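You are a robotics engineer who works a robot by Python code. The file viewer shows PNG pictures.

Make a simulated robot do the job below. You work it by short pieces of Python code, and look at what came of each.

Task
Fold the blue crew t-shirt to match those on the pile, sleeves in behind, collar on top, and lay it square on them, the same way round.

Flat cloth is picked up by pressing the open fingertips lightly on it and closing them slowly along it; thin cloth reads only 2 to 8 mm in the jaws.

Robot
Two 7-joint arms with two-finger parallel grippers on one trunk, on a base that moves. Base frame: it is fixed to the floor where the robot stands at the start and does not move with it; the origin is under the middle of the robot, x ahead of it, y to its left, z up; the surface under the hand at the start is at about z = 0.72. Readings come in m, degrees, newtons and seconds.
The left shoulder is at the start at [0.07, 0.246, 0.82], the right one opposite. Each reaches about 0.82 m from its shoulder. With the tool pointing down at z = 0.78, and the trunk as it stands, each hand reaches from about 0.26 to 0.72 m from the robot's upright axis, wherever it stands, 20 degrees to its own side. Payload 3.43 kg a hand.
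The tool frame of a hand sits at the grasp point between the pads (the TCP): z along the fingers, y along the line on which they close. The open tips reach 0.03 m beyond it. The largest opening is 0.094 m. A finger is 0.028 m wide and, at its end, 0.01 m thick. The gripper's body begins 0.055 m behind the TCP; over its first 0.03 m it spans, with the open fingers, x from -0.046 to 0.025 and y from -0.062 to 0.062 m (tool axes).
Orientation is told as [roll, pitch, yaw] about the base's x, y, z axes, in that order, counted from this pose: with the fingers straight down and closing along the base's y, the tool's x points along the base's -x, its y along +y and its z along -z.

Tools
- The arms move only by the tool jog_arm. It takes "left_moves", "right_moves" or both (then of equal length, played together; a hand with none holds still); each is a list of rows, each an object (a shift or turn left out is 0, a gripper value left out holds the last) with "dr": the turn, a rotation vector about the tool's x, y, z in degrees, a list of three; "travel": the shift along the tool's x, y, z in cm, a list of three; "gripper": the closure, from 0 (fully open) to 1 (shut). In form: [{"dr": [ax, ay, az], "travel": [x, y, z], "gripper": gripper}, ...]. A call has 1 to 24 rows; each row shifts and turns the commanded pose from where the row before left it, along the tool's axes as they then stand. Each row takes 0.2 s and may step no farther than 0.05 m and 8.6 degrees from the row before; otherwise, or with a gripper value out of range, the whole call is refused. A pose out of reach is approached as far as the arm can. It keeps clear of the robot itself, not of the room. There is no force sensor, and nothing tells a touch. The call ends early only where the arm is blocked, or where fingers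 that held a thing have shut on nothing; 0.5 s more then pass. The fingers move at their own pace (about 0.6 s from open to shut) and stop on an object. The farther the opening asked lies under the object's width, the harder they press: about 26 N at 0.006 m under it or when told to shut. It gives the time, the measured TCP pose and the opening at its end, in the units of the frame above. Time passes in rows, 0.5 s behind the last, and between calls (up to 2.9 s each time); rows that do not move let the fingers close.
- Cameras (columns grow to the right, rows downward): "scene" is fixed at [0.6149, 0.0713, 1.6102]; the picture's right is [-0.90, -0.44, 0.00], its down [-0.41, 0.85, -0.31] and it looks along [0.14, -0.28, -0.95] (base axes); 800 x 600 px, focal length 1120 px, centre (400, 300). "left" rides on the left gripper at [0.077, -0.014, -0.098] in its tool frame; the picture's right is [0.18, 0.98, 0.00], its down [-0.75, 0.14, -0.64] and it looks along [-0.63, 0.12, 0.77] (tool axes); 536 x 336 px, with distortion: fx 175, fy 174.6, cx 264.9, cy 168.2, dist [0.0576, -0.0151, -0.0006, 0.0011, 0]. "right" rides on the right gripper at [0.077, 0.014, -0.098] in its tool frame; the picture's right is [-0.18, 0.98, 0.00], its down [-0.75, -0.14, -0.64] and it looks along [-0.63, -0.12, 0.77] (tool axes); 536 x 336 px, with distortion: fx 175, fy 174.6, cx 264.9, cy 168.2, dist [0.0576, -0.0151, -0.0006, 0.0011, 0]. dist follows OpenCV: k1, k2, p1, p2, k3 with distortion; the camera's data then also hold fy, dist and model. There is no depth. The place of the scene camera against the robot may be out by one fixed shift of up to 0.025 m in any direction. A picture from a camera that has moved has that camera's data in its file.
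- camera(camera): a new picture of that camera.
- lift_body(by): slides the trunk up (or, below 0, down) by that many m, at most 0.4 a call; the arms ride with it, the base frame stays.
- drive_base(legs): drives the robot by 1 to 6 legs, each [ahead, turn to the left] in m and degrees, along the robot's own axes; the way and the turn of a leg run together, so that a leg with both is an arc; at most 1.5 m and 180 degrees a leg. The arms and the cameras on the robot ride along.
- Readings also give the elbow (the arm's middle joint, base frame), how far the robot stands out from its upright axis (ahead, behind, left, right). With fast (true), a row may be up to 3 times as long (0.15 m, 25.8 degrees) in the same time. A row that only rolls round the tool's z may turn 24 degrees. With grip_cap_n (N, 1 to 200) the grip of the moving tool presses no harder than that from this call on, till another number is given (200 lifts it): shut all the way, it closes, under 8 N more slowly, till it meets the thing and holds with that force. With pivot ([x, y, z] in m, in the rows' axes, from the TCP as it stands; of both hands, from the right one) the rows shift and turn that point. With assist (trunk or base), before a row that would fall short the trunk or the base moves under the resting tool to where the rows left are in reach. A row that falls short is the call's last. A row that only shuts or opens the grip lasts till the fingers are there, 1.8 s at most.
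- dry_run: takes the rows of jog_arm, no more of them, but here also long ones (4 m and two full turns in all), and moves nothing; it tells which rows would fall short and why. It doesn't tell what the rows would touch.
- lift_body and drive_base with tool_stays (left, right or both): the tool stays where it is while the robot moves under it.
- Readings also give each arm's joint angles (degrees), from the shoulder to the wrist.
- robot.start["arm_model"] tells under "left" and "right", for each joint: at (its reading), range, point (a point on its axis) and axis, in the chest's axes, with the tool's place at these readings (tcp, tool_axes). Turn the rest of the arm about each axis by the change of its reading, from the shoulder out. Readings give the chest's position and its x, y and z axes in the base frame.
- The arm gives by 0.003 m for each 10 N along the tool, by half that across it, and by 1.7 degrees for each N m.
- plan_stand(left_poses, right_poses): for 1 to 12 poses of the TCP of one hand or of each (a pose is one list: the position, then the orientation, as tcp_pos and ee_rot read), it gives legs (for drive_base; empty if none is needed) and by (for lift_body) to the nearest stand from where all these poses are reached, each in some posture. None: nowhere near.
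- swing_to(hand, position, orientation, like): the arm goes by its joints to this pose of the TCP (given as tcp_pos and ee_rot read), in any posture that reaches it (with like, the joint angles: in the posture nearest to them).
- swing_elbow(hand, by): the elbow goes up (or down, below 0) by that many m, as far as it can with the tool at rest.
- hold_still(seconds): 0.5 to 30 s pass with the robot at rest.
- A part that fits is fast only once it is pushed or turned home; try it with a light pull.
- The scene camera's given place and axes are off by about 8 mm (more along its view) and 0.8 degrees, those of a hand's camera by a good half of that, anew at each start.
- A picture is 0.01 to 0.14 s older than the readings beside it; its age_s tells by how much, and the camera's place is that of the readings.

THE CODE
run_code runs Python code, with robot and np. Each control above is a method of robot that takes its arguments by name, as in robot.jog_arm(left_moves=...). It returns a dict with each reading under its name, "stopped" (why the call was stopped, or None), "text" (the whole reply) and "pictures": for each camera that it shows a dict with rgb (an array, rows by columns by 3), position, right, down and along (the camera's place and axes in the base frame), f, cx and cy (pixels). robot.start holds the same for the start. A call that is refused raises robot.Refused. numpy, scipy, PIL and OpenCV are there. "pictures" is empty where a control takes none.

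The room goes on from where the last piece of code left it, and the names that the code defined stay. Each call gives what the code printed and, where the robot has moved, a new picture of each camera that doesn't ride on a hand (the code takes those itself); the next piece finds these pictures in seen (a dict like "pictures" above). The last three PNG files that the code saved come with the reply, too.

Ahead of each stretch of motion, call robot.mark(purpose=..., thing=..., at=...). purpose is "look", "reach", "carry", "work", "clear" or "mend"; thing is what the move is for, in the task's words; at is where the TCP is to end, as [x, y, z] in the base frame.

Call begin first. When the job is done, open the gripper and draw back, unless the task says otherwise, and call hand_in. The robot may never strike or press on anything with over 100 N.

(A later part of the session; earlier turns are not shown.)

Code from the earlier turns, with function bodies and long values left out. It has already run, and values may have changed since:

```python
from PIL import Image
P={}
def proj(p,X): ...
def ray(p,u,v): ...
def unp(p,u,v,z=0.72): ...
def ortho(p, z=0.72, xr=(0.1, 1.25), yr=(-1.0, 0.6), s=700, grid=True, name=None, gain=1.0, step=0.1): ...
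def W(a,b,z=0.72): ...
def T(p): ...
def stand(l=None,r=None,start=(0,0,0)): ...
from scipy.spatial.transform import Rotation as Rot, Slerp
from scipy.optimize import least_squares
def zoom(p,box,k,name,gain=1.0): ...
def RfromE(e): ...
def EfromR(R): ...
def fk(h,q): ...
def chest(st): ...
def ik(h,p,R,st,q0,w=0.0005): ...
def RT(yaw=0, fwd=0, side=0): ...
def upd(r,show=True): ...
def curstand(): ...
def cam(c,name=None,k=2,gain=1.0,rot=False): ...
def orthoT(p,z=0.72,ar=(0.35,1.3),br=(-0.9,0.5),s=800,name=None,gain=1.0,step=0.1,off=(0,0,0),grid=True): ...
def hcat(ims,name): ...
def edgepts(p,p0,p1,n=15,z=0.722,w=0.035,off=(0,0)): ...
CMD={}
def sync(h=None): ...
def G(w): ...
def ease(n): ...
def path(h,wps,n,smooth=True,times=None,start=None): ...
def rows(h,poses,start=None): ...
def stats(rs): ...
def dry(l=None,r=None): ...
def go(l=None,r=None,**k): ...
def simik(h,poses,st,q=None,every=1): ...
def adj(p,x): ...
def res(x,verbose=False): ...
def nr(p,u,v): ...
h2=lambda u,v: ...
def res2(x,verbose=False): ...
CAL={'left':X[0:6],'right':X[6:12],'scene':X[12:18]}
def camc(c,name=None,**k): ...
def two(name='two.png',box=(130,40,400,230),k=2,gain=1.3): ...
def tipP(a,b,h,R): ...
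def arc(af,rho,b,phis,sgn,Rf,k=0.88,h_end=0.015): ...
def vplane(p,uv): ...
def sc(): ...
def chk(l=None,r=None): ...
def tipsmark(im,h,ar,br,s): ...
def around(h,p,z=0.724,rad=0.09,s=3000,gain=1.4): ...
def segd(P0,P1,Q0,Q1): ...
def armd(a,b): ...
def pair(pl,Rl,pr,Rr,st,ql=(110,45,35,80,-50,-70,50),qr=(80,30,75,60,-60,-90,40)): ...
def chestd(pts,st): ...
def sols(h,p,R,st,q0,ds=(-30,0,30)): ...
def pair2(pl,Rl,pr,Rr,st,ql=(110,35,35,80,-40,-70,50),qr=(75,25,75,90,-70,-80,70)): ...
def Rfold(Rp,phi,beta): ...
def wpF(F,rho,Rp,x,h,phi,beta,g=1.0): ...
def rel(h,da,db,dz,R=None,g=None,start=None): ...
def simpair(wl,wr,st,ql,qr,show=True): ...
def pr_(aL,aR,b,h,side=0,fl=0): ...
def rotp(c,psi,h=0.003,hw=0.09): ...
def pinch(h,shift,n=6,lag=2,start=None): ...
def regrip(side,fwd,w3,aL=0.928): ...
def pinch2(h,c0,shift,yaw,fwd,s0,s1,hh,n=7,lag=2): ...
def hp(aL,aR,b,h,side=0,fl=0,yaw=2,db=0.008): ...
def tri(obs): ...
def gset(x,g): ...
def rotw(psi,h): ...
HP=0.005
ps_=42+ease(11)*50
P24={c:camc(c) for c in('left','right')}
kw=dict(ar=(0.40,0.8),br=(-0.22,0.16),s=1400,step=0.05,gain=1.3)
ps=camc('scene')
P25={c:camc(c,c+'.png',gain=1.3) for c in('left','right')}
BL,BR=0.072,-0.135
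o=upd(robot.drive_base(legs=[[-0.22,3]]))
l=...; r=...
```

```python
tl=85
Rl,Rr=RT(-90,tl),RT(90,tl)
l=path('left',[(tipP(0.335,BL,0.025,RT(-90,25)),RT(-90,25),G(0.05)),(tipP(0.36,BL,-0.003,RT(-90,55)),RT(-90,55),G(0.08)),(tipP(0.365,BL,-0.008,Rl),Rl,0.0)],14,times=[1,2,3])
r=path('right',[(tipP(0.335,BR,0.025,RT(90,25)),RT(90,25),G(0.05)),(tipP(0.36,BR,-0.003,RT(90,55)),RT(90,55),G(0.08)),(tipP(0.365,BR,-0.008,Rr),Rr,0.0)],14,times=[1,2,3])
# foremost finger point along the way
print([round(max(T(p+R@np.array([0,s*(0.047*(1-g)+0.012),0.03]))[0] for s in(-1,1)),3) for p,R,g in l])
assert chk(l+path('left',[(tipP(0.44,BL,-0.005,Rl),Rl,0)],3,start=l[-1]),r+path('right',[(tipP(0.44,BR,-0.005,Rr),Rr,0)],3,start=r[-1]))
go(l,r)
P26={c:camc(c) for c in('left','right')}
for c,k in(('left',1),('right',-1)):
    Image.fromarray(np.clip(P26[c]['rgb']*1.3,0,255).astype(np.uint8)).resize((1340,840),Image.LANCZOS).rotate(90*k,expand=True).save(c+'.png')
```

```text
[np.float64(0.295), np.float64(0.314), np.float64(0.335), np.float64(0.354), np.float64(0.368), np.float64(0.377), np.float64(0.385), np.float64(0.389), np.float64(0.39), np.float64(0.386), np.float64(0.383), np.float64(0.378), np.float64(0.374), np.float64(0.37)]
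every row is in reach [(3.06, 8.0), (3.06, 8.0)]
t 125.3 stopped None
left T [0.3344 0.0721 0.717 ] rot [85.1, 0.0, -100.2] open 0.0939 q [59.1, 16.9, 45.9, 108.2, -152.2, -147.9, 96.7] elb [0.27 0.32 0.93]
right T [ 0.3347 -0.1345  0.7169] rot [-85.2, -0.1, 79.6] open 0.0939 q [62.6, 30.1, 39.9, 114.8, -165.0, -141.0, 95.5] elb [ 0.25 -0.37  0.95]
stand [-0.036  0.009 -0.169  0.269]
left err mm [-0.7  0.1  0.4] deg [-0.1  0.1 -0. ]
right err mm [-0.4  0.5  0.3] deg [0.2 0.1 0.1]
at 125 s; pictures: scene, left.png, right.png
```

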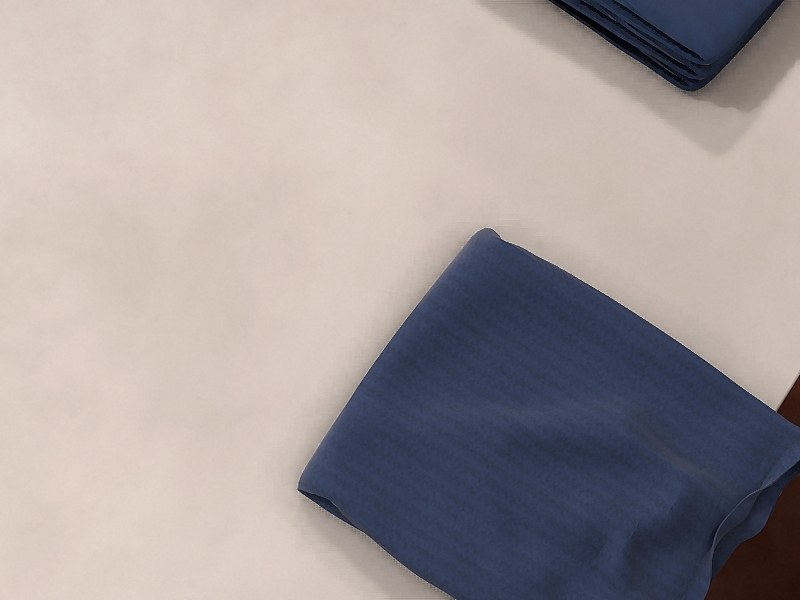

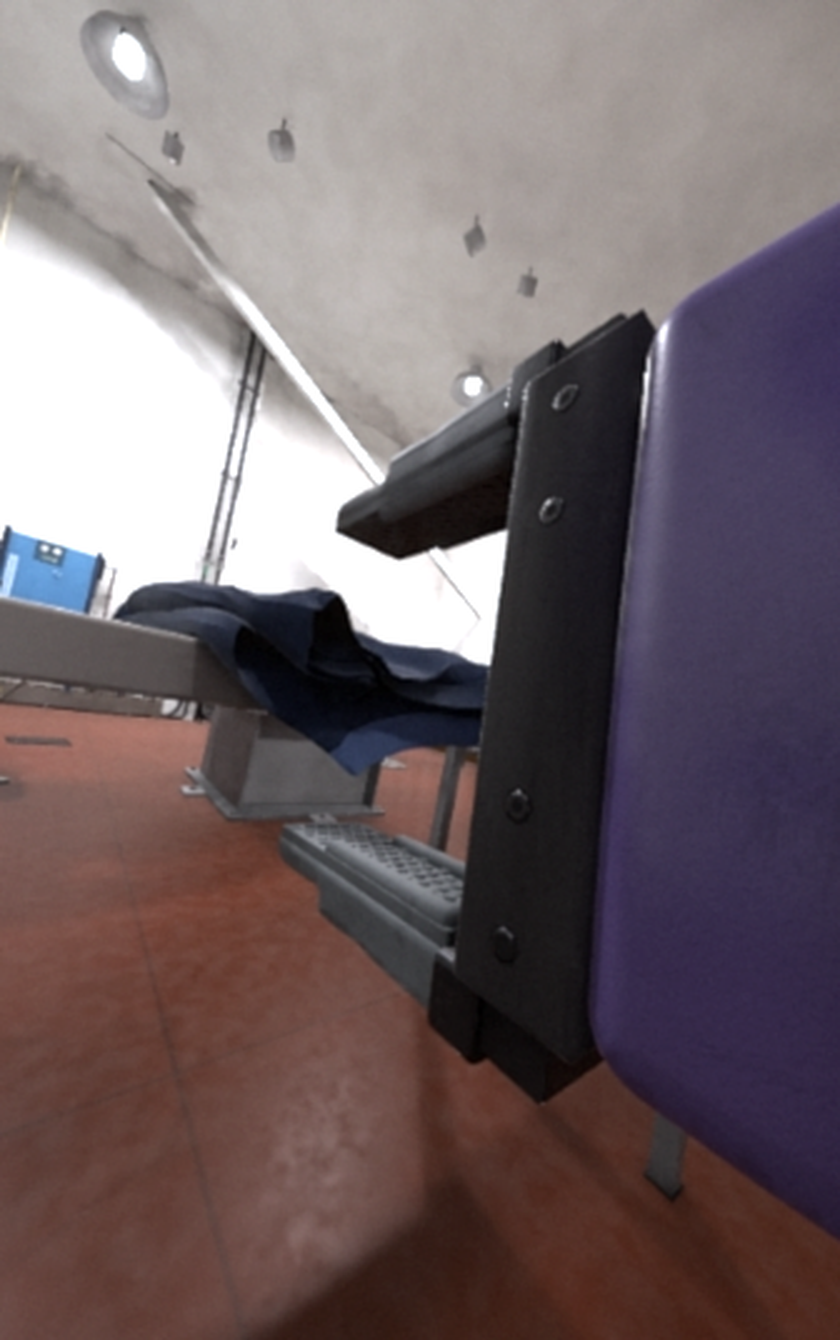

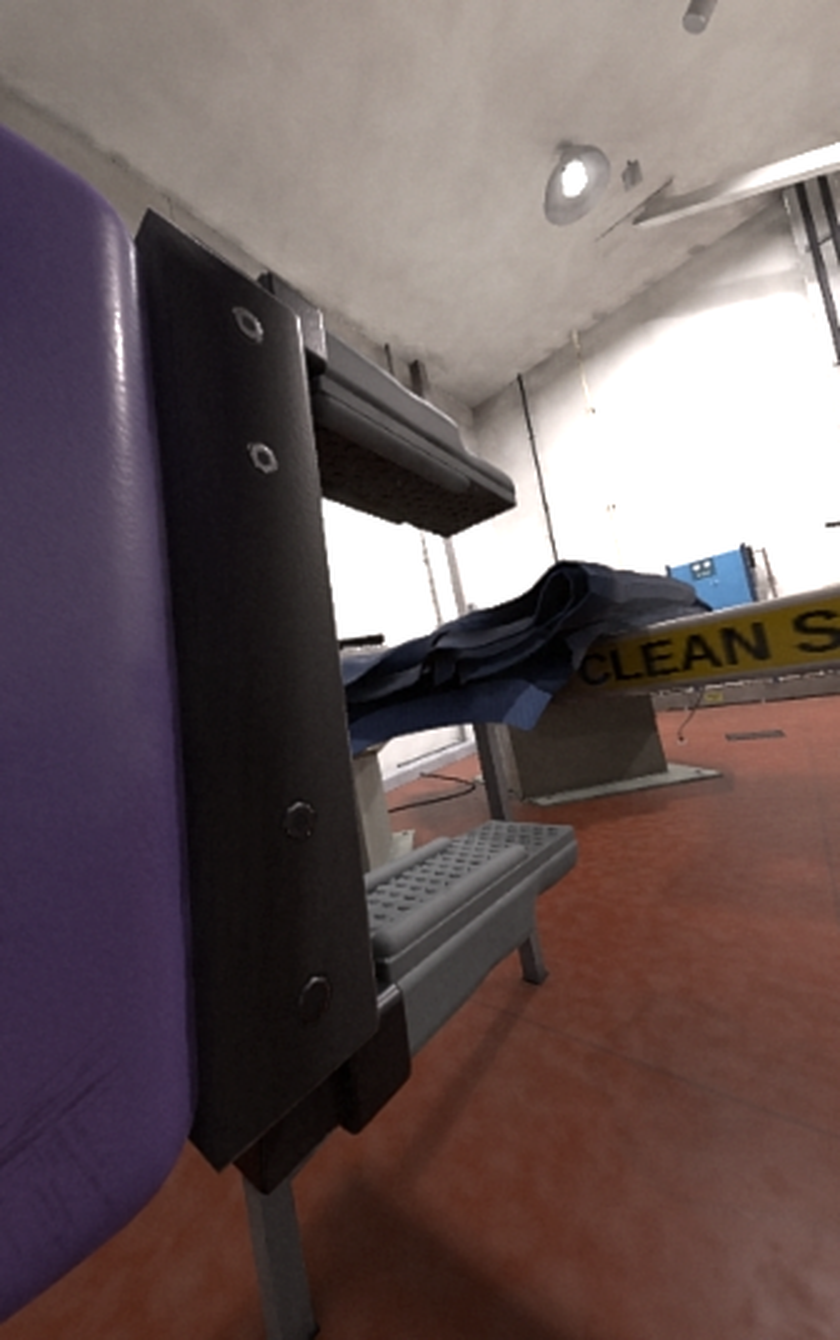

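```python
def unrot(c,x,y):
    return ((1340-y)/2.5-0.3,x/2.5-0.3) if c=='left' else (y/2.5-0.3,(840-x)/2.5-0.3)
def onb(p,uv,b):
    d=T(ray(p,*uv));c=T(p['position']);return (c+d*(b-c[1])/d[1]).round(4)
def ona(p,uv,a):
    d=T(ray(p,*uv));c=T(p['position']);return (c+d*(a-c[0])/d[0]).round(4)
L,Rr_=P26['left'],P26['right']
print('L neck',onb(L,unrot('left',355,772),0.035),'corner',onb(L,unrot('left',240,630),0.105),'hem top',onb(L,unrot('left',335,592),0.065),'edge',ona(L,unrot('left',100,618),0.444),ona(L,unrot('left',100,690),0.444))
print('R neck',onb(Rr_,unrot('right',530,730),-0.113),'top',onb(Rr_,unrot('right',565,562),-0.155),'edge',ona(Rr_,unrot('right',780,600),0.444),ona(Rr_,unrot('right',780,676),0.444))
```

```text
L neck [0.4071 0.035  0.6759] corner [0.3845 0.105  0.7252] hem top [0.4051 0.065  0.7524] edge [0.444  0.1373 0.7208] [0.444  0.1321 0.6939]
R neck [ 0.4178 -0.113   0.6853] top [ 0.3824 -0.155   0.7429] edge [ 0.444  -0.2021  0.7188] [ 0.444  -0.1973  0.6927]
at 125 s; pictures: none, as the robot has not moved
```

```python
l=path('left',[(tipP(0.4395,BL,-0.007,Rl),Rl,0.0)],6);r=path('right',[(tipP(0.4395,BR,-0.005,Rr),Rr,0.0)],6)
l+=[rel('left',0,0,0.0003,start=l[-1])];r+=[rel('right',0,0,0.0003,start=r[-1])]
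l+=path('left',[(tipP(0.4375,BL,0.006,Rl),Rl,0.75),(tipP(0.436,BL,0.008,Rl),Rl,1.0)],7,start=l[-1],times=[5,7],smooth=False)
r+=path('right',[(tipP(0.4375,BR,0.006,Rr),Rr,0.75),(tipP(0.436,BR,0.008,Rr),Rr,1.0)],7,start=r[-1],times=[5,7],smooth=False)
assert chk(l,r)
go(l,r)
def sides(name='two.png',gain=1.7,box=(130,20,400,210),k=3):
    ps={c:camc(c) for c in('left','right')}
    hcat([Image.fromarray(np.clip(ps[c]['rgb'][box[1]:box[3],box[0]:box[2]]*gain,0,255).astype(np.uint8)).resize(((box[2]-box[0])*k,(box[3]-box[1])*k),Image.LANCZOS).rotate(90*s,expand=True) for c,s in(('left',1),('right',-1))],name); return ps
P27=sides()
```

```text
every row is in reach [(1.52, 0.0), (1.52, 0.0)]
t 129.1 stopped None
left T [0.4053 0.0723 0.7331] rot [84.9, 0.0, -100.3] open 0.008 q [75.0, 10.0, 38.8, 105.7, -143.4, -136.0, 99.1] elb [0.31 0.29 0.99]
right T [ 0.4061 -0.1354  0.7328] rot [-85.1, 0.0, 79.7] open 0.0091 q [82.3, 15.5, 27.1, 112.1, -145.1, -135.7, 108.9] elb [ 0.31 -0.3   1.02]
stand [-0.036  0.009 -0.169  0.269]
left err mm [-0.8  0.3  0.5] deg [0.1 0.  0. ]
right err mm [ 0.  -0.4  0.2] deg [ 0.1 -0.   0. ]
at 129 s; pictures: scene, two.png
```

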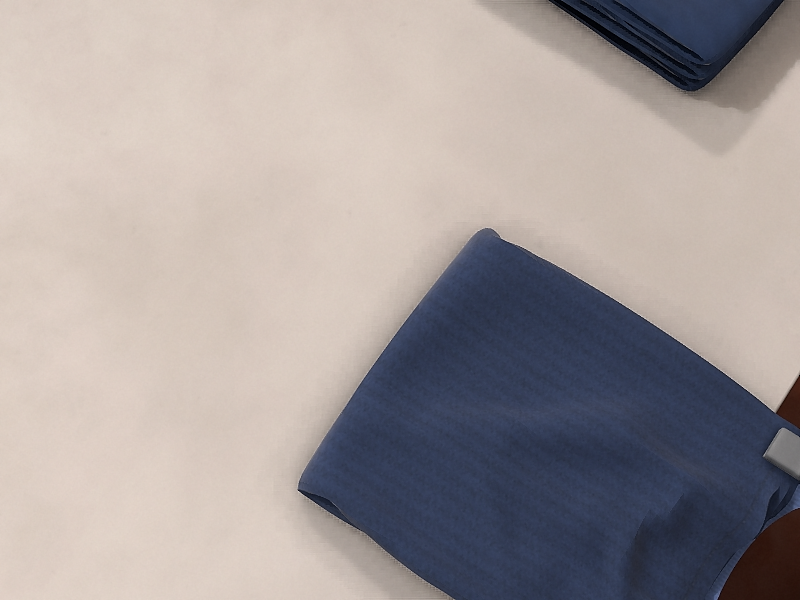

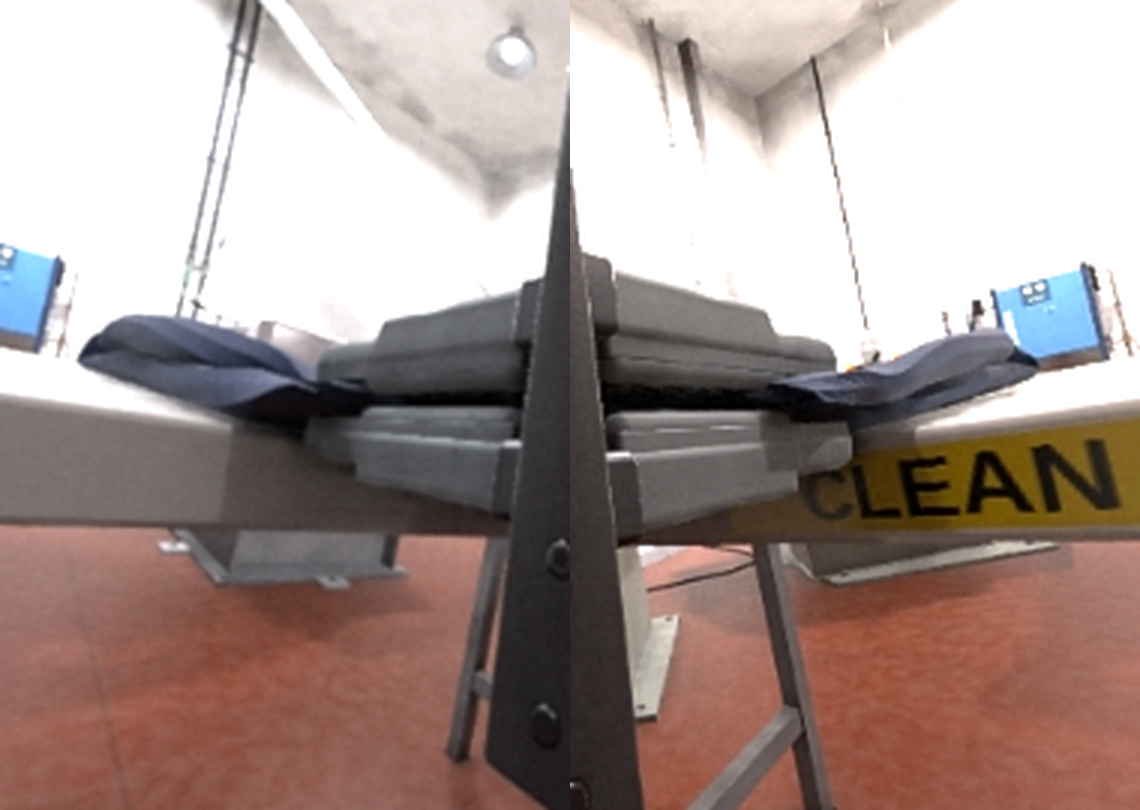

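```python
for z in(0.1,0.15,0.2,0.25,0.3,0.35):
    print(z,[(T(unp(P25['left'],*h2(*uv),z))[:2]-[0.185,0.003]).round(3) for uv in[(285,220),(345,236),(243,181)]],[(T(unp(P25['right'],*h2(*uv),z))[:2]-[0.185,0.003]).round(3) for uv in[(750,263),(792,232)]])
print('leg',[T(unp(adj(P['right'],CAL['right']),*h2(*uv),0.0)).round(3) for uv in[(280,112),(277,125),(731,110)]])
robot.mark(purpose='carry',thing='folded blue crew t-shirt',at=list(W(0.915,-0.416,0.82)))
def gp(a,h,t,bl=BL,br=BR,yaw=0): 
    Rl=RT(-90+yaw,t);Rr=RT(90+yaw,t); return (tipP(a,bl,h,Rl),Rl,1.0),(tipP(a,br,h,Rr),Rr,1.0)
w=[gp(0.447,0.06,72),gp(0.49,0.17,45),gp(0.53,0.29,18),gp(0.52,0.41,3)]
l=path('left',[x[0] for x in w],20,times=[1.2,3,5,6.8]);r=path('right',[x[1] for x in w],20,times=[1.2,3,5,6.8])
assert chk(l,r)
go(l,r)
P28={c:camc(c,c+'.png',gain=1.3) for c in('left','right')}
```

```text
0.1 [array([-0.181, -0.286]), array([-0.06 , -0.295]), array([-0.242, -0.219])] [array([-0.159,  0.305]), array([-0.228,  0.241])]
0.15 [array([-0.151, -0.259]), array([-0.038, -0.267]), array([-0.208, -0.196])] [array([-0.129,  0.273]), array([-0.194,  0.213])]
0.2 [array([-0.121, -0.232]), array([-0.016, -0.239]), array([-0.175, -0.173])] [array([-0.1  ,  0.241]), array([-0.16 ,  0.185])]
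0.25 [array([-0.091, -0.204]), array([ 0.006, -0.211]), array([-0.141, -0.15 ])] [array([-0.07 ,  0.208]), array([-0.125,  0.157])]
0.3 [array([-0.061, -0.177]), array([ 0.028, -0.183]), array([-0.107, -0.127])] [array([-0.041,  0.176]), array([-0.091,  0.129])]
0.35 [array([-0.031, -0.149]), array([ 0.05 , -0.155]), array([-0.073, -0.104])] [array([-0.011,  0.144]), array([-0.057,  0.101])]
leg [array([ 0.496, -0.771,  0.   ]), array([ 0.525, -0.793,  0.   ]), array([0.491, 0.374, 0.   ])]
every row is in reach [(3.21, 6.29), (3.21, 6.29)]
t 133.7 stopped None
left T [0.5175 0.0723 1.1618] rot [3.4, -0.1, -100.4] open 0.0076 q [130.3, 12.1, 69.9, 60.5, -11.1, -122.4, -2.9] elb [0.26 0.29 1.27]
right T [ 0.5183 -0.135   1.1623] rot [-3.1, 0.1, 79.8] open 0.0087 q [145.5, 14.3, 42.4, 67.6, 1.4, -109.3, -24.4] elb [ 0.21 -0.29  1.31]
stand [-0.036  0.009 -0.169  0.269]
left err mm [-0.9  0.3 -0.2] deg [-0.4 -0.1  0.1]
right err mm [-0.1 -0.   0.3] deg [ 0.1  0.1 -0.1]
at 134 s; pictures: scene, left.png, right.png
```

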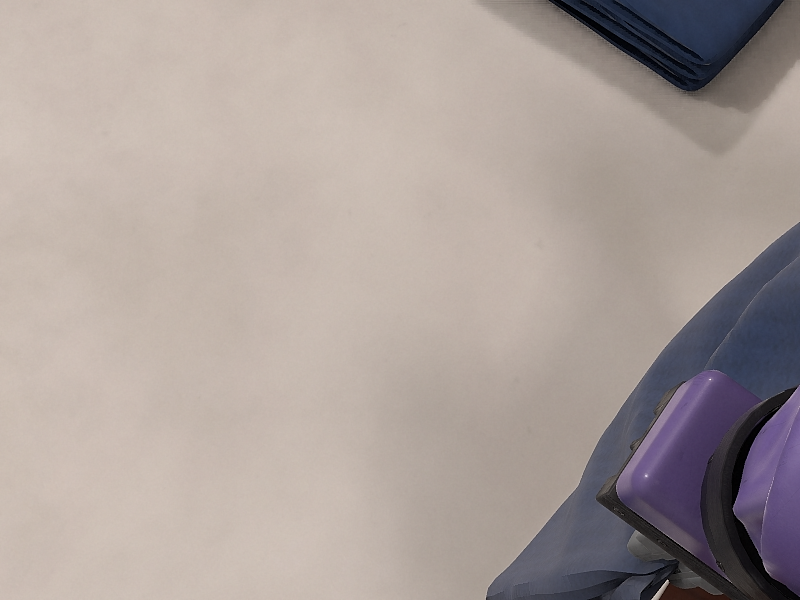

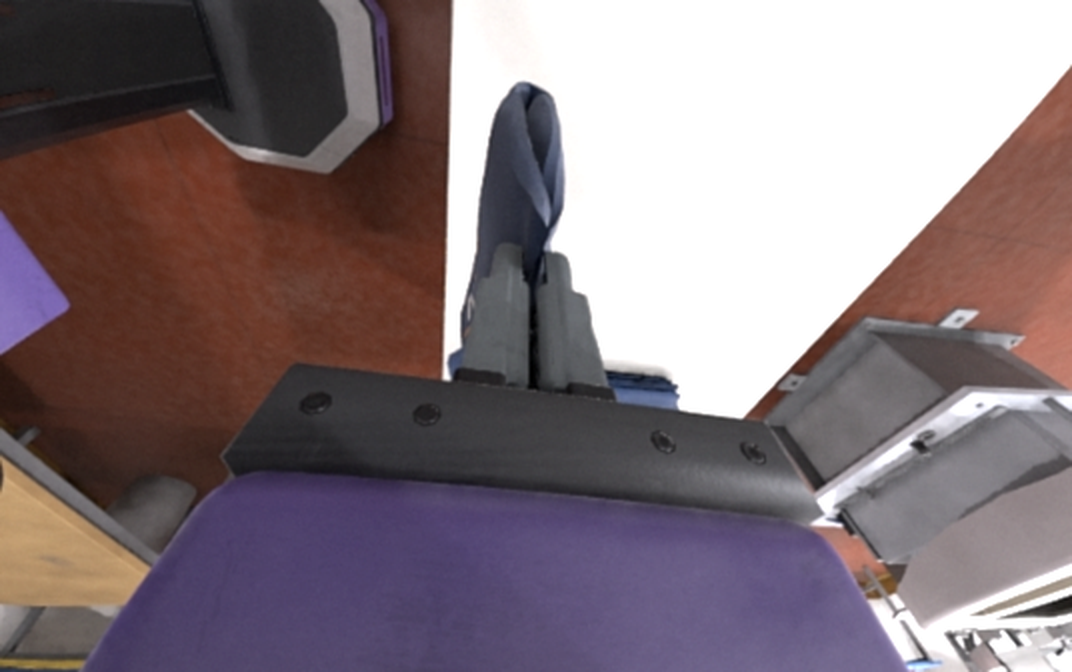

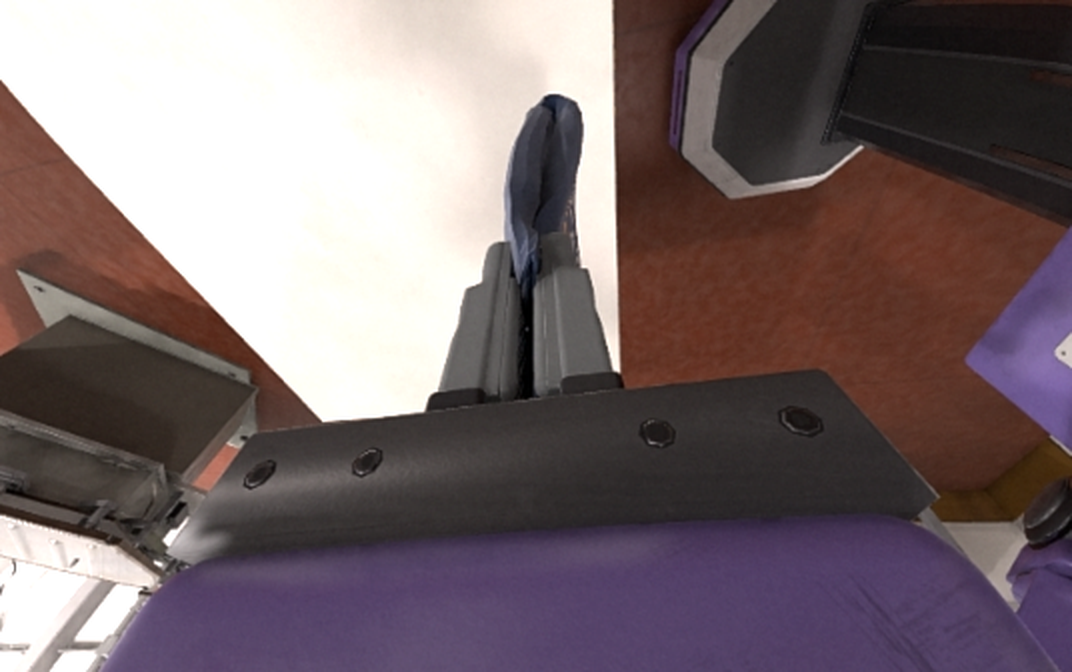

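```python
w=[gp(0.235,0.405,-5,bl=0.0515,br=-0.1555,yaw=0)]
l=path('left',[x[0] for x in w],12);r=path('right',[x[1] for x in w],12)
assert chk(l,r)
stD=[0.42,-0.43,-5,0.27]
BLp,BRp=-0.512+0.1035,-0.512-0.1035
seq=[gp(0.652,0.35,-8,BLp,BRp),gp(0.72,0.30,-15,BLp,BRp),gp(0.82,0.20,-26,BLp,BRp),gp(0.925,0.065,-36,BLp-0.008,BRp-0.008),gp(0.965,0.095,-28,BLp-0.008,BRp-0.008)]
ql=simik('left',l,curstand(),every=20);qr=simik('right',r,curstand(),every=20)
_=simpair([s[0][:2] for s in seq],[s[1][:2] for s in seq],stD,ql,qr)
```

```text
every row is in reach [(2.92, 0.83), (2.92, 0.83)]
l 0 [0.504 0.071 1.162] [ 132.   13.   70.   64.  -10. -122.   -1.] 0.0 0.0 elb [0.26 0.29 1.27]
l 11 [0.238 0.052 1.157] [ 153.   30.   77.  113.    8. -111.   23.] 0.0 0.0 elb [0.16 0.37 1.32]
r 0 [ 0.504 -0.136  1.162] [ 148.   16.   42.   72.    1. -109.  -23.] 0.0 0.0 elb [ 0.2  -0.3   1.32]
r 11 [ 0.238 -0.156  1.157] [ 168.   50.   60.  124.   12. -121.   15.] 0.0 0.0 elb [ 0.09 -0.44  1.29]
[ 0.66 -0.41  1.1 ] [152.  32.  76. 125.   3. -98.  26.] 0 | [ 0.66 -0.62  1.1 ] [ 164.   54.   60.  134.    6. -114.   11.] 0 d0.21 c0.10 0.12
[ 0.73 -0.41  1.05] [140.  30.  69. 118.  -5. -97.  17.] 0 | [ 0.73 -0.62  1.05] [ 148.   47.   57.  124.   -5. -109.    2.] 0 d0.21 c0.17 0.19
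[ 0.83 -0.41  0.95] [ 118.   23.   61.   96.  -10. -101.    3.] 0 | [ 0.83 -0.62  0.95] [ 123.   32.   54.   98.  -10. -109.  -11.] 0 d0.21 c0.24 0.25
[ 0.94 -0.42  0.81] [  90.    3.   59.   44.   -3. -120.  -11.] 0 | [ 0.94 -0.62  0.81] [  92.    8.   54.   43.   -3. -125.  -24.] 0 d0.21 c0.23 0.24
[ 0.98 -0.42  0.84] [  93.    2.   60.   40.   -7. -118.  -13.] 0 | [ 0.98 -0.62  0.84] [  95.    7.   55.   39.   -7. -123.  -27.] 0 d0.21 c0.23 0.24
at 135 s; pictures: scene
```

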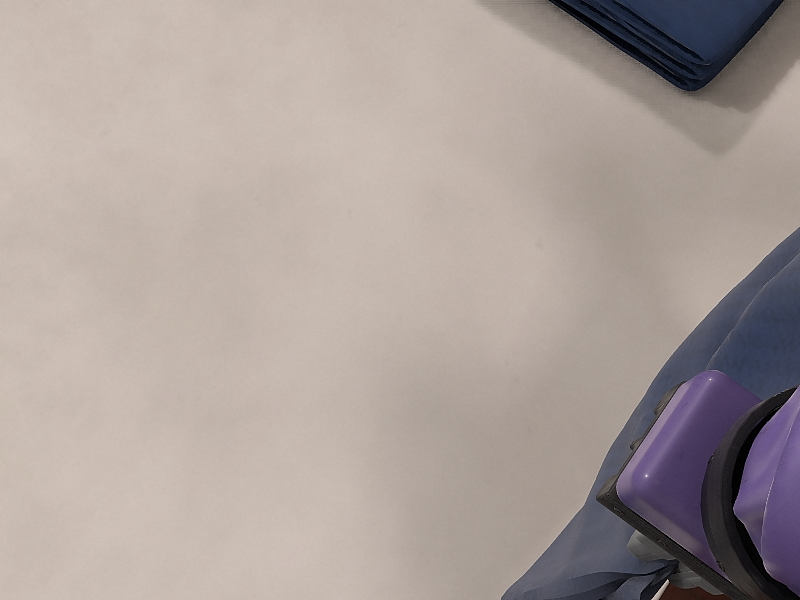

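```python
go(l,r)
def simlegs(st,legs):
    a,b,h=st[:3];h=np.radians(h)
    for d,t in legs:
        t=np.radians(t)
        if abs(t)<1e-6: a+=d*np.cos(h);b+=d*np.sin(h)
        else: a+=d/t*(np.sin(h+t)-np.sin(h));b-=d/t*(np.cos(h+t)-np.cos(h))
        h+=t
    return np.array([a,b,np.degrees(h)])
mk=lambda x:[[0.13,-75],[float(x[0]),0],[0.305,70.2],[float(x[1]),0]]
s_=least_squares(lambda x:simlegs(curstand(),mk(x))[:2]-[0.41,-0.43],[0.18,0.08])
legs=mk(s_.x.round(3));print(legs,simlegs(curstand(),legs))
o=upd(robot.drive_base(legs=legs))
if o['stopped']: print(o['text'])
sync()
P29={c:camc(c,c+'.png',gain=1.3) for c in('left','right')}
```

```text
t 137.5 stopped None
left T [0.2365 0.0516 1.1569] rot [-4.8, -0.2, -100.2] open 0.0076 q [152.2, 30.3, 77.9, 113.6, 7.4, -110.9, 23.6] elb [0.16 0.38 1.32]
right T [ 0.2363 -0.1556  1.1573] rot [4.8, 0.1, 79.7] open 0.0087 q [155.6, 53.3, 73.4, 123.9, 12.2, -127.8, 25.9] elb [ 0.12 -0.45  1.26]
stand [-0.036  0.009 -0.169  0.269]
left err mm [-1.1  0.1  0. ] deg [-0.2 -0.2 -0.1]
right err mm [-1.3 -0.1  0.4] deg [0.2 0.1 0. ]
[[0.13, -75], [0.179, 0], [0.305, 70.2], [0.086, 0]] [ 0.41031001 -0.42974779 -4.96935799]
t 146.7 stopped None
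left T [ 0.6961 -0.3979  1.1574] rot [-4.8, -0.2, -103.7] open 0.0072 q [152.2, 30.2, 77.8, 113.5, 7.5, -111.0, 23.5] elb [ 0.64 -0.07  1.32]
right T [ 0.6839 -0.6045  1.1571] rot [4.9, 0.0, 76.4] open 0.0084 q [155.6, 53.4, 73.2, 123.9, 12.1, -127.5, 25.7] elb [ 0.55 -0.89  1.26]
stand [ 0.421 -0.424 -3.533  0.269]
at 147 s; pictures: scene, left.png, right.png
```

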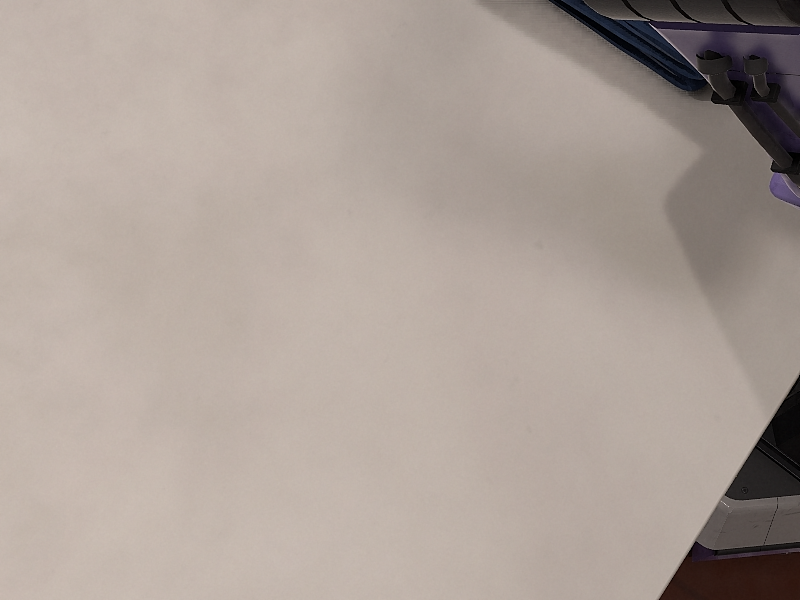

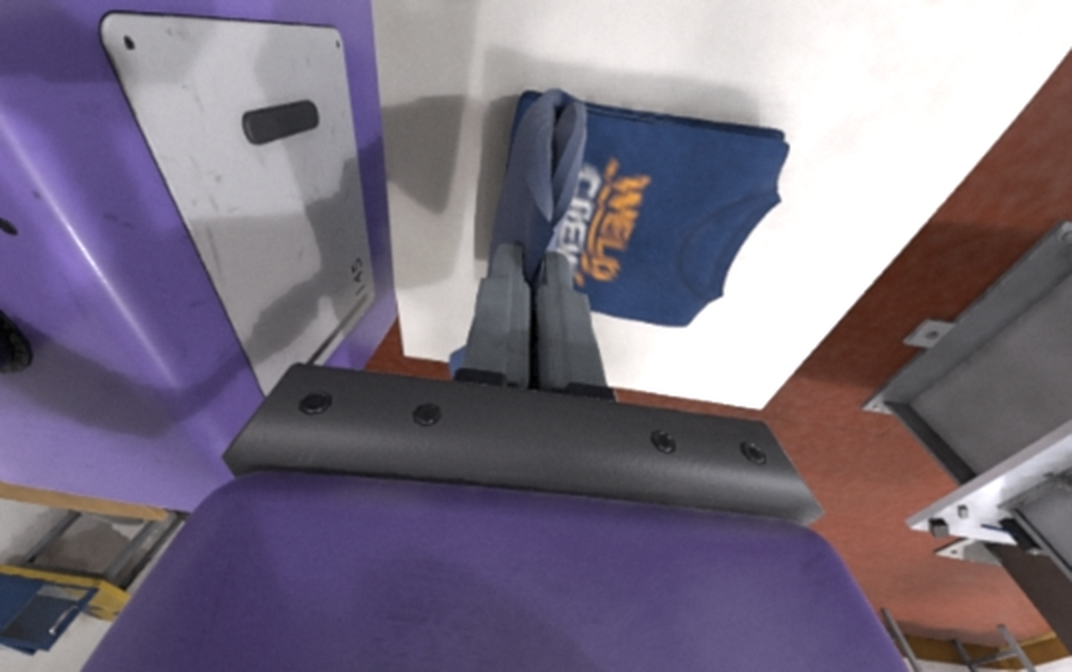

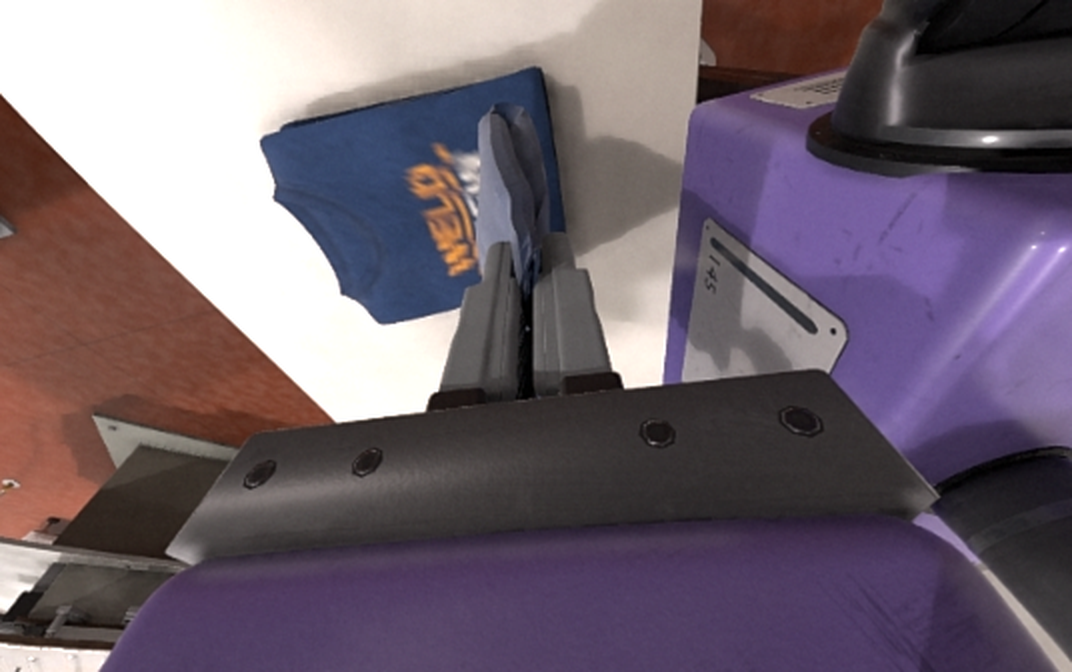

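```python
L,Rr_=P29['left'],P29['right']
print('far left',tri([(L,h2(789,146)),(Rr_,h2(381,323))]),'far right',tri([(L,h2(687,326)),(Rr_,h2(261,141))]))
print('neck left',tri([(L,h2(780,200)),(Rr_,h2(341,293))]),'neck right',tri([(L,h2(722,296)),(Rr_,h2(273,198))]))
kw=dict(ar=(0.58,1.02),br=(-0.70,-0.33),s=1450,step=0.05,gain=1.4)
hcat([orthoT(L,z=0.768,**kw),orthoT(Rr_,z=0.768,**kw)],'a.png')
for z in(0.835,0.845):
    print(z,'L',[T(unp(L,*h2(*uv),z)).round(3) for uv in[(535,100),(553,89),(583,104)]],'R',[T(unp(Rr_,*h2(*uv),z)).round(3) for uv in[(482,118),(503,103),(526,110)]])
```

```text
far left (array([ 0.9649, -0.3821,  0.7679]), [2.1, 2.1]) far right (array([ 0.9616, -0.6509,  0.7668]), [2.7, 2.7])
neck left (array([ 1.0001, -0.4437,  0.7529]), [0.9, 0.9]) neck right (array([ 0.9968, -0.5924,  0.7559]), [1.0, 1.0])
0.835 L [array([ 0.672, -0.368,  0.835]), array([ 0.688, -0.357,  0.835]), array([ 0.72 , -0.364,  0.835])] R [array([ 0.705, -0.622,  0.835]), array([ 0.682, -0.628,  0.835]), array([ 0.661, -0.617,  0.835])]
0.845 L [array([ 0.673, -0.366,  0.845]), array([ 0.689, -0.356,  0.845]), array([ 0.719, -0.363,  0.845])] R [array([ 0.705, -0.623,  0.845]), array([ 0.682, -0.629,  0.845]), array([ 0.662, -0.619,  0.845])]
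at 147 s; pictures: a.png
```

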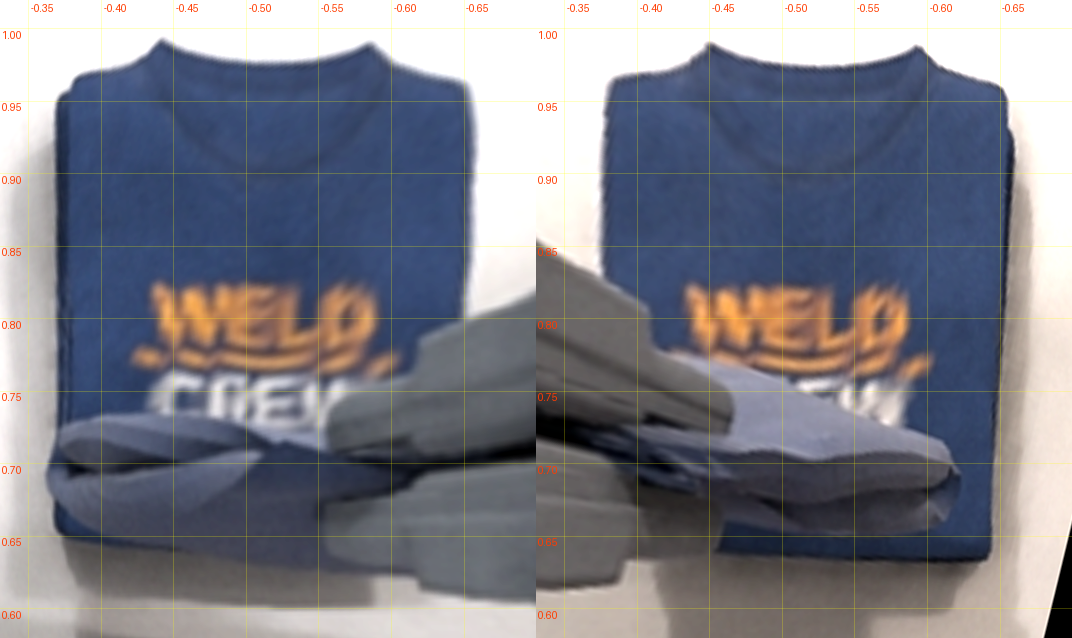

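```python
def gq(a,h,t,bc,yaw=-0.8,g=1.0):
    f=np.radians(yaw); d=np.array([-np.sin(f),np.cos(f)])*0.1035
    Rz=Rot.from_euler('z',f).as_matrix(); Rl=Rz@RT(-90,t);Rr=Rz@RT(90,t)
    return (tipP(a+d[0],bc+d[1],h,Rl),Rl,g),(tipP(a-d[0],bc-d[1],h,Rr),Rr,g)
robot.mark(purpose='carry',thing='folded blue crew t-shirt onto the pile',at=list(gq(0.926,0.062,-38,-0.52)[0][0]))
w=[gq(0.645,0.385,-12,-0.513,-1.6),gq(0.626,0.36,-15,-0.517,-1.5),gq(0.626,0.337,-16,-0.517,-1.5)]
l=path('left',[x[0] for x in w],10,times=[4,7,10]);r=path('right',[x[1] for x in w],10,times=[4,7,10])
w=[gq(0.67,0.315,-19,-0.517,-1.4),gq(0.75,0.255,-25,-0.518,-1.2),gq(0.84,0.168,-33,-0.519,-1),gq(0.91,0.08,-40,-0.52)]
l+=path('left',[x[0] for x in w],14,start=l[-1]);r+=path('right',[x[1] for x in w],14,start=r[-1])
assert chk(l,r)
go(l,r)
P30={c:camc(c,c+'.png',gain=1.3) for c in('left','right')}
```

```text
every row is in reach [(3.55, 2.2), (3.57, 2.2)]
t 152.7 stopped None
left T [ 0.9309 -0.4172  0.8246] rot [-40.0, 0.1, -101.0] open 0.0072 q [90.6, -1.7, 56.0, 40.3, 6.8, -126.2, -8.0] elb [ 0.79 -0.23  1.08]
right T [ 0.9281 -0.6235  0.8254] rot [40.0, -0.2, 79.1] open 0.0087 q [92.2, 15.9, 59.3, 51.8, -2.6, -130.8, -15.6] elb [ 0.76 -0.75  1.08]
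stand [ 0.422 -0.424 -3.533  0.269]
left err mm [ 0.2 -0.4 -0.4] deg [ 0.   0.  -0.1]
right err mm [0.3 0.3 0.4] deg [-0.  -0.  -0.3]
at 153 s; pictures: scene, left.png, right.png
```

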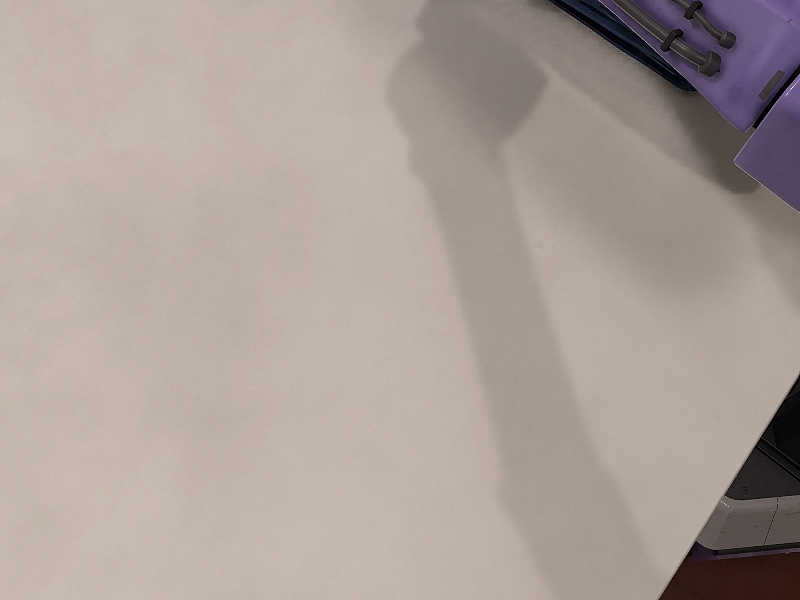

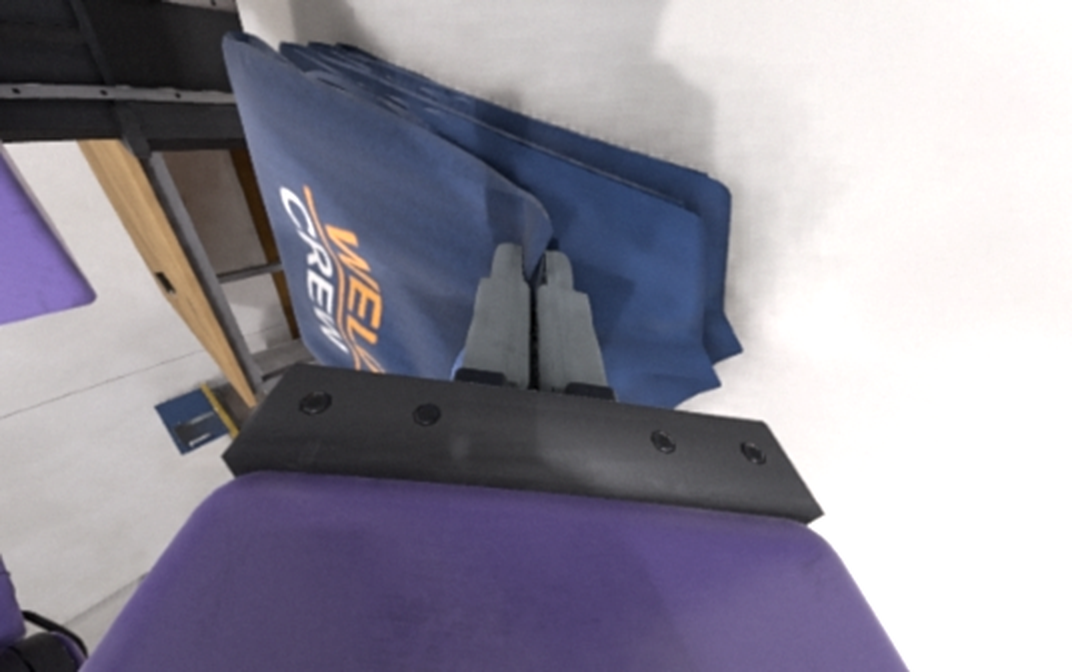

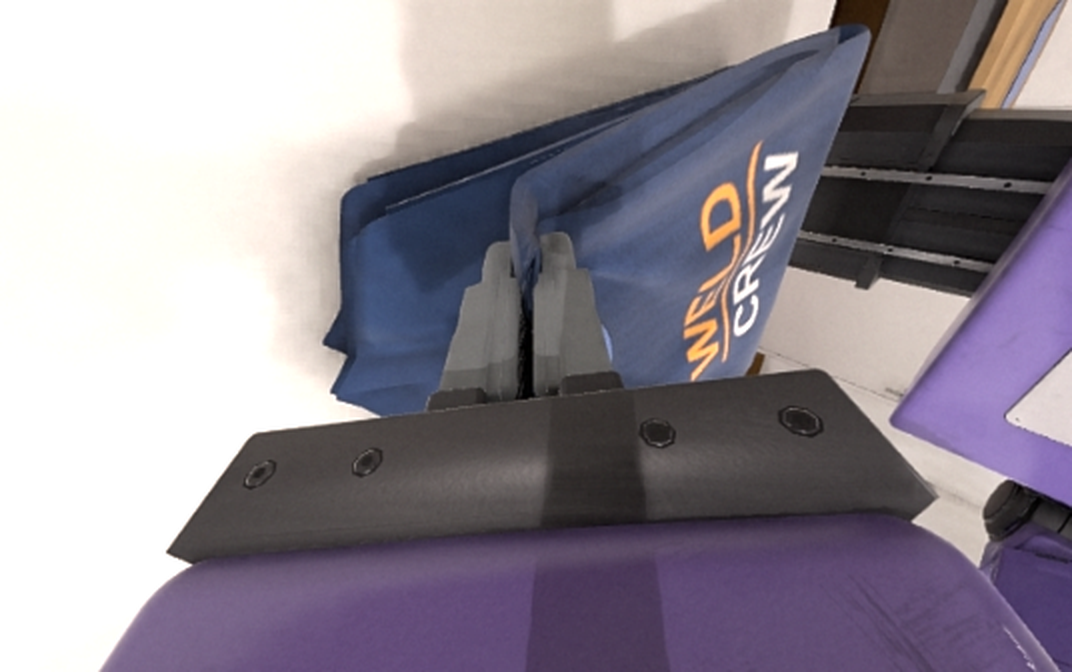

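```python
L,Rr_=P30['left'],P30['right']
print('near right',tri([(L,h2(318,362)),(Rr_,h2(868,35))]))
print('W of CREW',tri([(L,h2(345,348)),(Rr_,h2(797,153))]),'C',tri([(L,h2(283,190)),(Rr_,h2(756,335))]))
for z in(0.775,0.785,0.795):
    print(z,[T(unp(L,*h2(*uv),z)).round(3) for uv in[(224,38),(255,200),(305,345),(400,112),(490,165)]],[T(unp(Rr_,*h2(*uv),z)).round(3) for uv in[(870,33),(812,200),(700,80),(600,132)]])
print('pile',[T(unp(L,*h2(*uv),0.766)).round(3) for uv in[(280,44),(699,215)]],T(unp(Rr_,*h2(362,228),0.766)).round(3))
kw=dict(ar=(0.58,1.02),br=(-0.70,-0.33),s=1450,step=0.05,gain=1.4)
hcat([orthoT(L,z=0.785,**kw),orthoT(Rr_,z=0.785,**kw)],'a.png')
zoom(L,(95,5,235,105),7,'b.png',1.7)
```

```text
near right (array([ 0.6625, -0.65  ,  0.811 ]), [3.5, 3.5])
W of CREW (array([ 0.7081, -0.602 ,  0.8039]), [7.6, 7.6]) C (array([ 0.7013, -0.4508,  0.8144]), [3.5, 3.5])
0.775 [array([ 0.563, -0.386,  0.775]), array([ 0.513, -0.531,  0.775]), array([ 0.528, -0.738,  0.775]), array([ 0.789, -0.383,  0.775]), array([ 0.859, -0.389,  0.775])] [array([ 0.516, -0.631,  0.775]), array([ 0.518, -0.495,  0.775]), array([ 0.761, -0.654,  0.775]), array([ 0.84 , -0.652,  0.775])]
0.785 [array([ 0.595, -0.383,  0.785]), array([ 0.548, -0.517,  0.785]), array([ 0.562, -0.708,  0.785]), array([ 0.804, -0.38 ,  0.785]), array([ 0.869, -0.385,  0.785])] [array([ 0.552, -0.636,  0.785]), array([ 0.554, -0.51 ,  0.785]), array([ 0.778, -0.657,  0.785]), array([ 0.85 , -0.655,  0.785])]
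0.795 [array([ 0.626, -0.38 ,  0.795]), array([ 0.583, -0.503,  0.795]), array([ 0.596, -0.679,  0.795]), array([ 0.819, -0.377,  0.795]), array([ 0.878, -0.382,  0.795])] [array([ 0.589, -0.641,  0.795]), array([ 0.591, -0.526,  0.795]), array([ 0.795, -0.66 ,  0.795]), array([ 0.861, -0.659,  0.795])]
pile [array([ 0.639, -0.377,  0.766]), array([ 0.957, -0.378,  0.766])] [ 0.953 -0.653  0.766]
at 153 s; pictures: a.png, b.png
```

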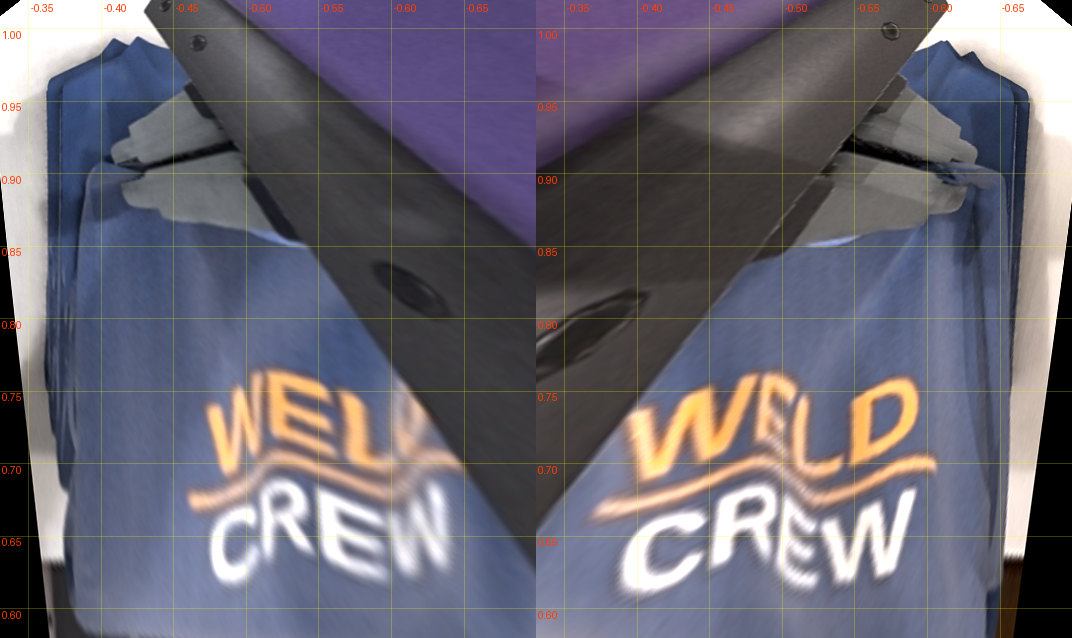

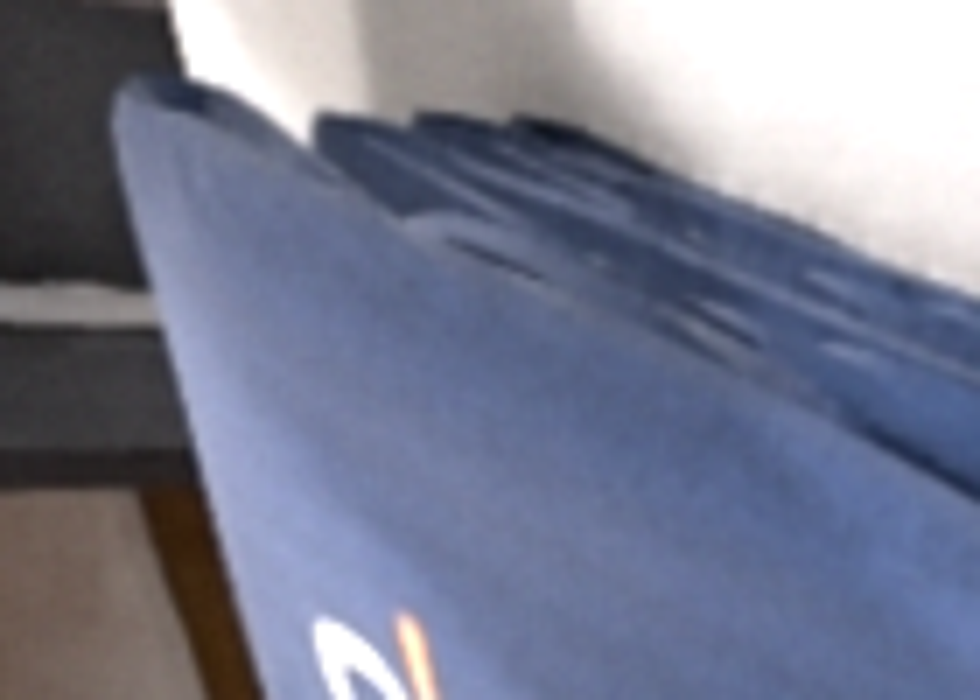

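```python
g4=G(0.03)
for tl in(-44,-41,-38):
    w=[gq(0.929,0.064,tl,-0.5185)]
    l=path('left',[x[0] for x in w],5);r=path('right',[x[1] for x in w],5)
    w=[gq(0.931,0.069,tl+1,-0.5185,g=g4)]
    l2=path('left',[x[0] for x in w],3,start=l[-1]);r2=path('right',[x[1] for x in w],3,start=r[-1])
    w=[gq(0.975,0.074,-28,-0.5185,g=g4),gq(1.0,0.10,-18,-0.5185,g=g4),gq(0.99,0.17,-8,-0.5185,g=g4)]
    l2+=path('left',[x[0] for x in w],12,start=l2[-1],times=[5,8,12]);r2+=path('right',[x[1] for x in w],12,start=r2[-1],times=[5,8,12])
    print(tl,end=' ')
    if chk(l+l2,r+r2): break
else: raise SystemExit
go(l,r)
robot.mark(purpose='clear',thing='folded blue crew t-shirt on the pile',at=list(l2[-1][0]))
go(l2,r2)
P31={c:camc(c,c+'.png',gain=1.3) for c in('left','right')}
```

```text
-44 left hand would fall short: row 4, 5 (row 4: the arm is stretched; short by 0.006 m and 1.0 degrees; another posture of the arm reaches the last pose; with assist the robot looks for a place from which the rows are in reach) [(1.83, 4.14), (1.83, 4.14)]
-41 every row is in reach [(1.83, 4.14), (1.83, 4.14)]
t 155.8 stopped None
left T [ 0.9465 -0.4149  0.8111] rot [-41.1, -0.2, -101.0] open 0.008 q [83.3, -17.4, 9.8, 11.6, 59.8, -142.9, -10.7] elb [ 0.77 -0.29  1.03]
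right T [ 0.9449 -0.6222  0.8117] rot [41.7, -0.3, 79.0] open 0.0099 q [86.2, 8.0, 60.2, 34.7, 3.0, -141.0, -14.9] elb [ 0.76 -0.71  1.06]
stand [ 0.42  -0.424 -3.551  0.268]
left err mm [-3.6  0.3  2.5] deg [ 0.1 -0.2  0.1]
right err mm [-2.4  0.1  3.1] deg [-0.7 -0.2 -0.3]
t 159.2 stopped None
left T [ 0.9936 -0.4146  0.9203] rot [-8.1, -0.1, -100.9] open 0.03 q [126.8, -13.0, 17.9, 63.0, 20.4, -83.4, -40.1] elb [ 0.74 -0.27  1.23]
right T [ 0.993  -0.6224  0.9219] rot [7.8, 0.0, 79.0] open 0.0304 q [108.8, 25.3, 62.8, 70.4, -30.6, -102.8, -22.7] elb [ 0.73 -0.79  1.16]
stand [ 0.422 -0.425 -3.533  0.268]
left err mm [-2.   0.5 -1.4] deg [ 0.1 -0.1 -0.2]
right err mm [ 0.3 -0.3  0.2] deg [ 0.2  0.  -0.1]
at 159 s; pictures: scene, left.png, right.png
```

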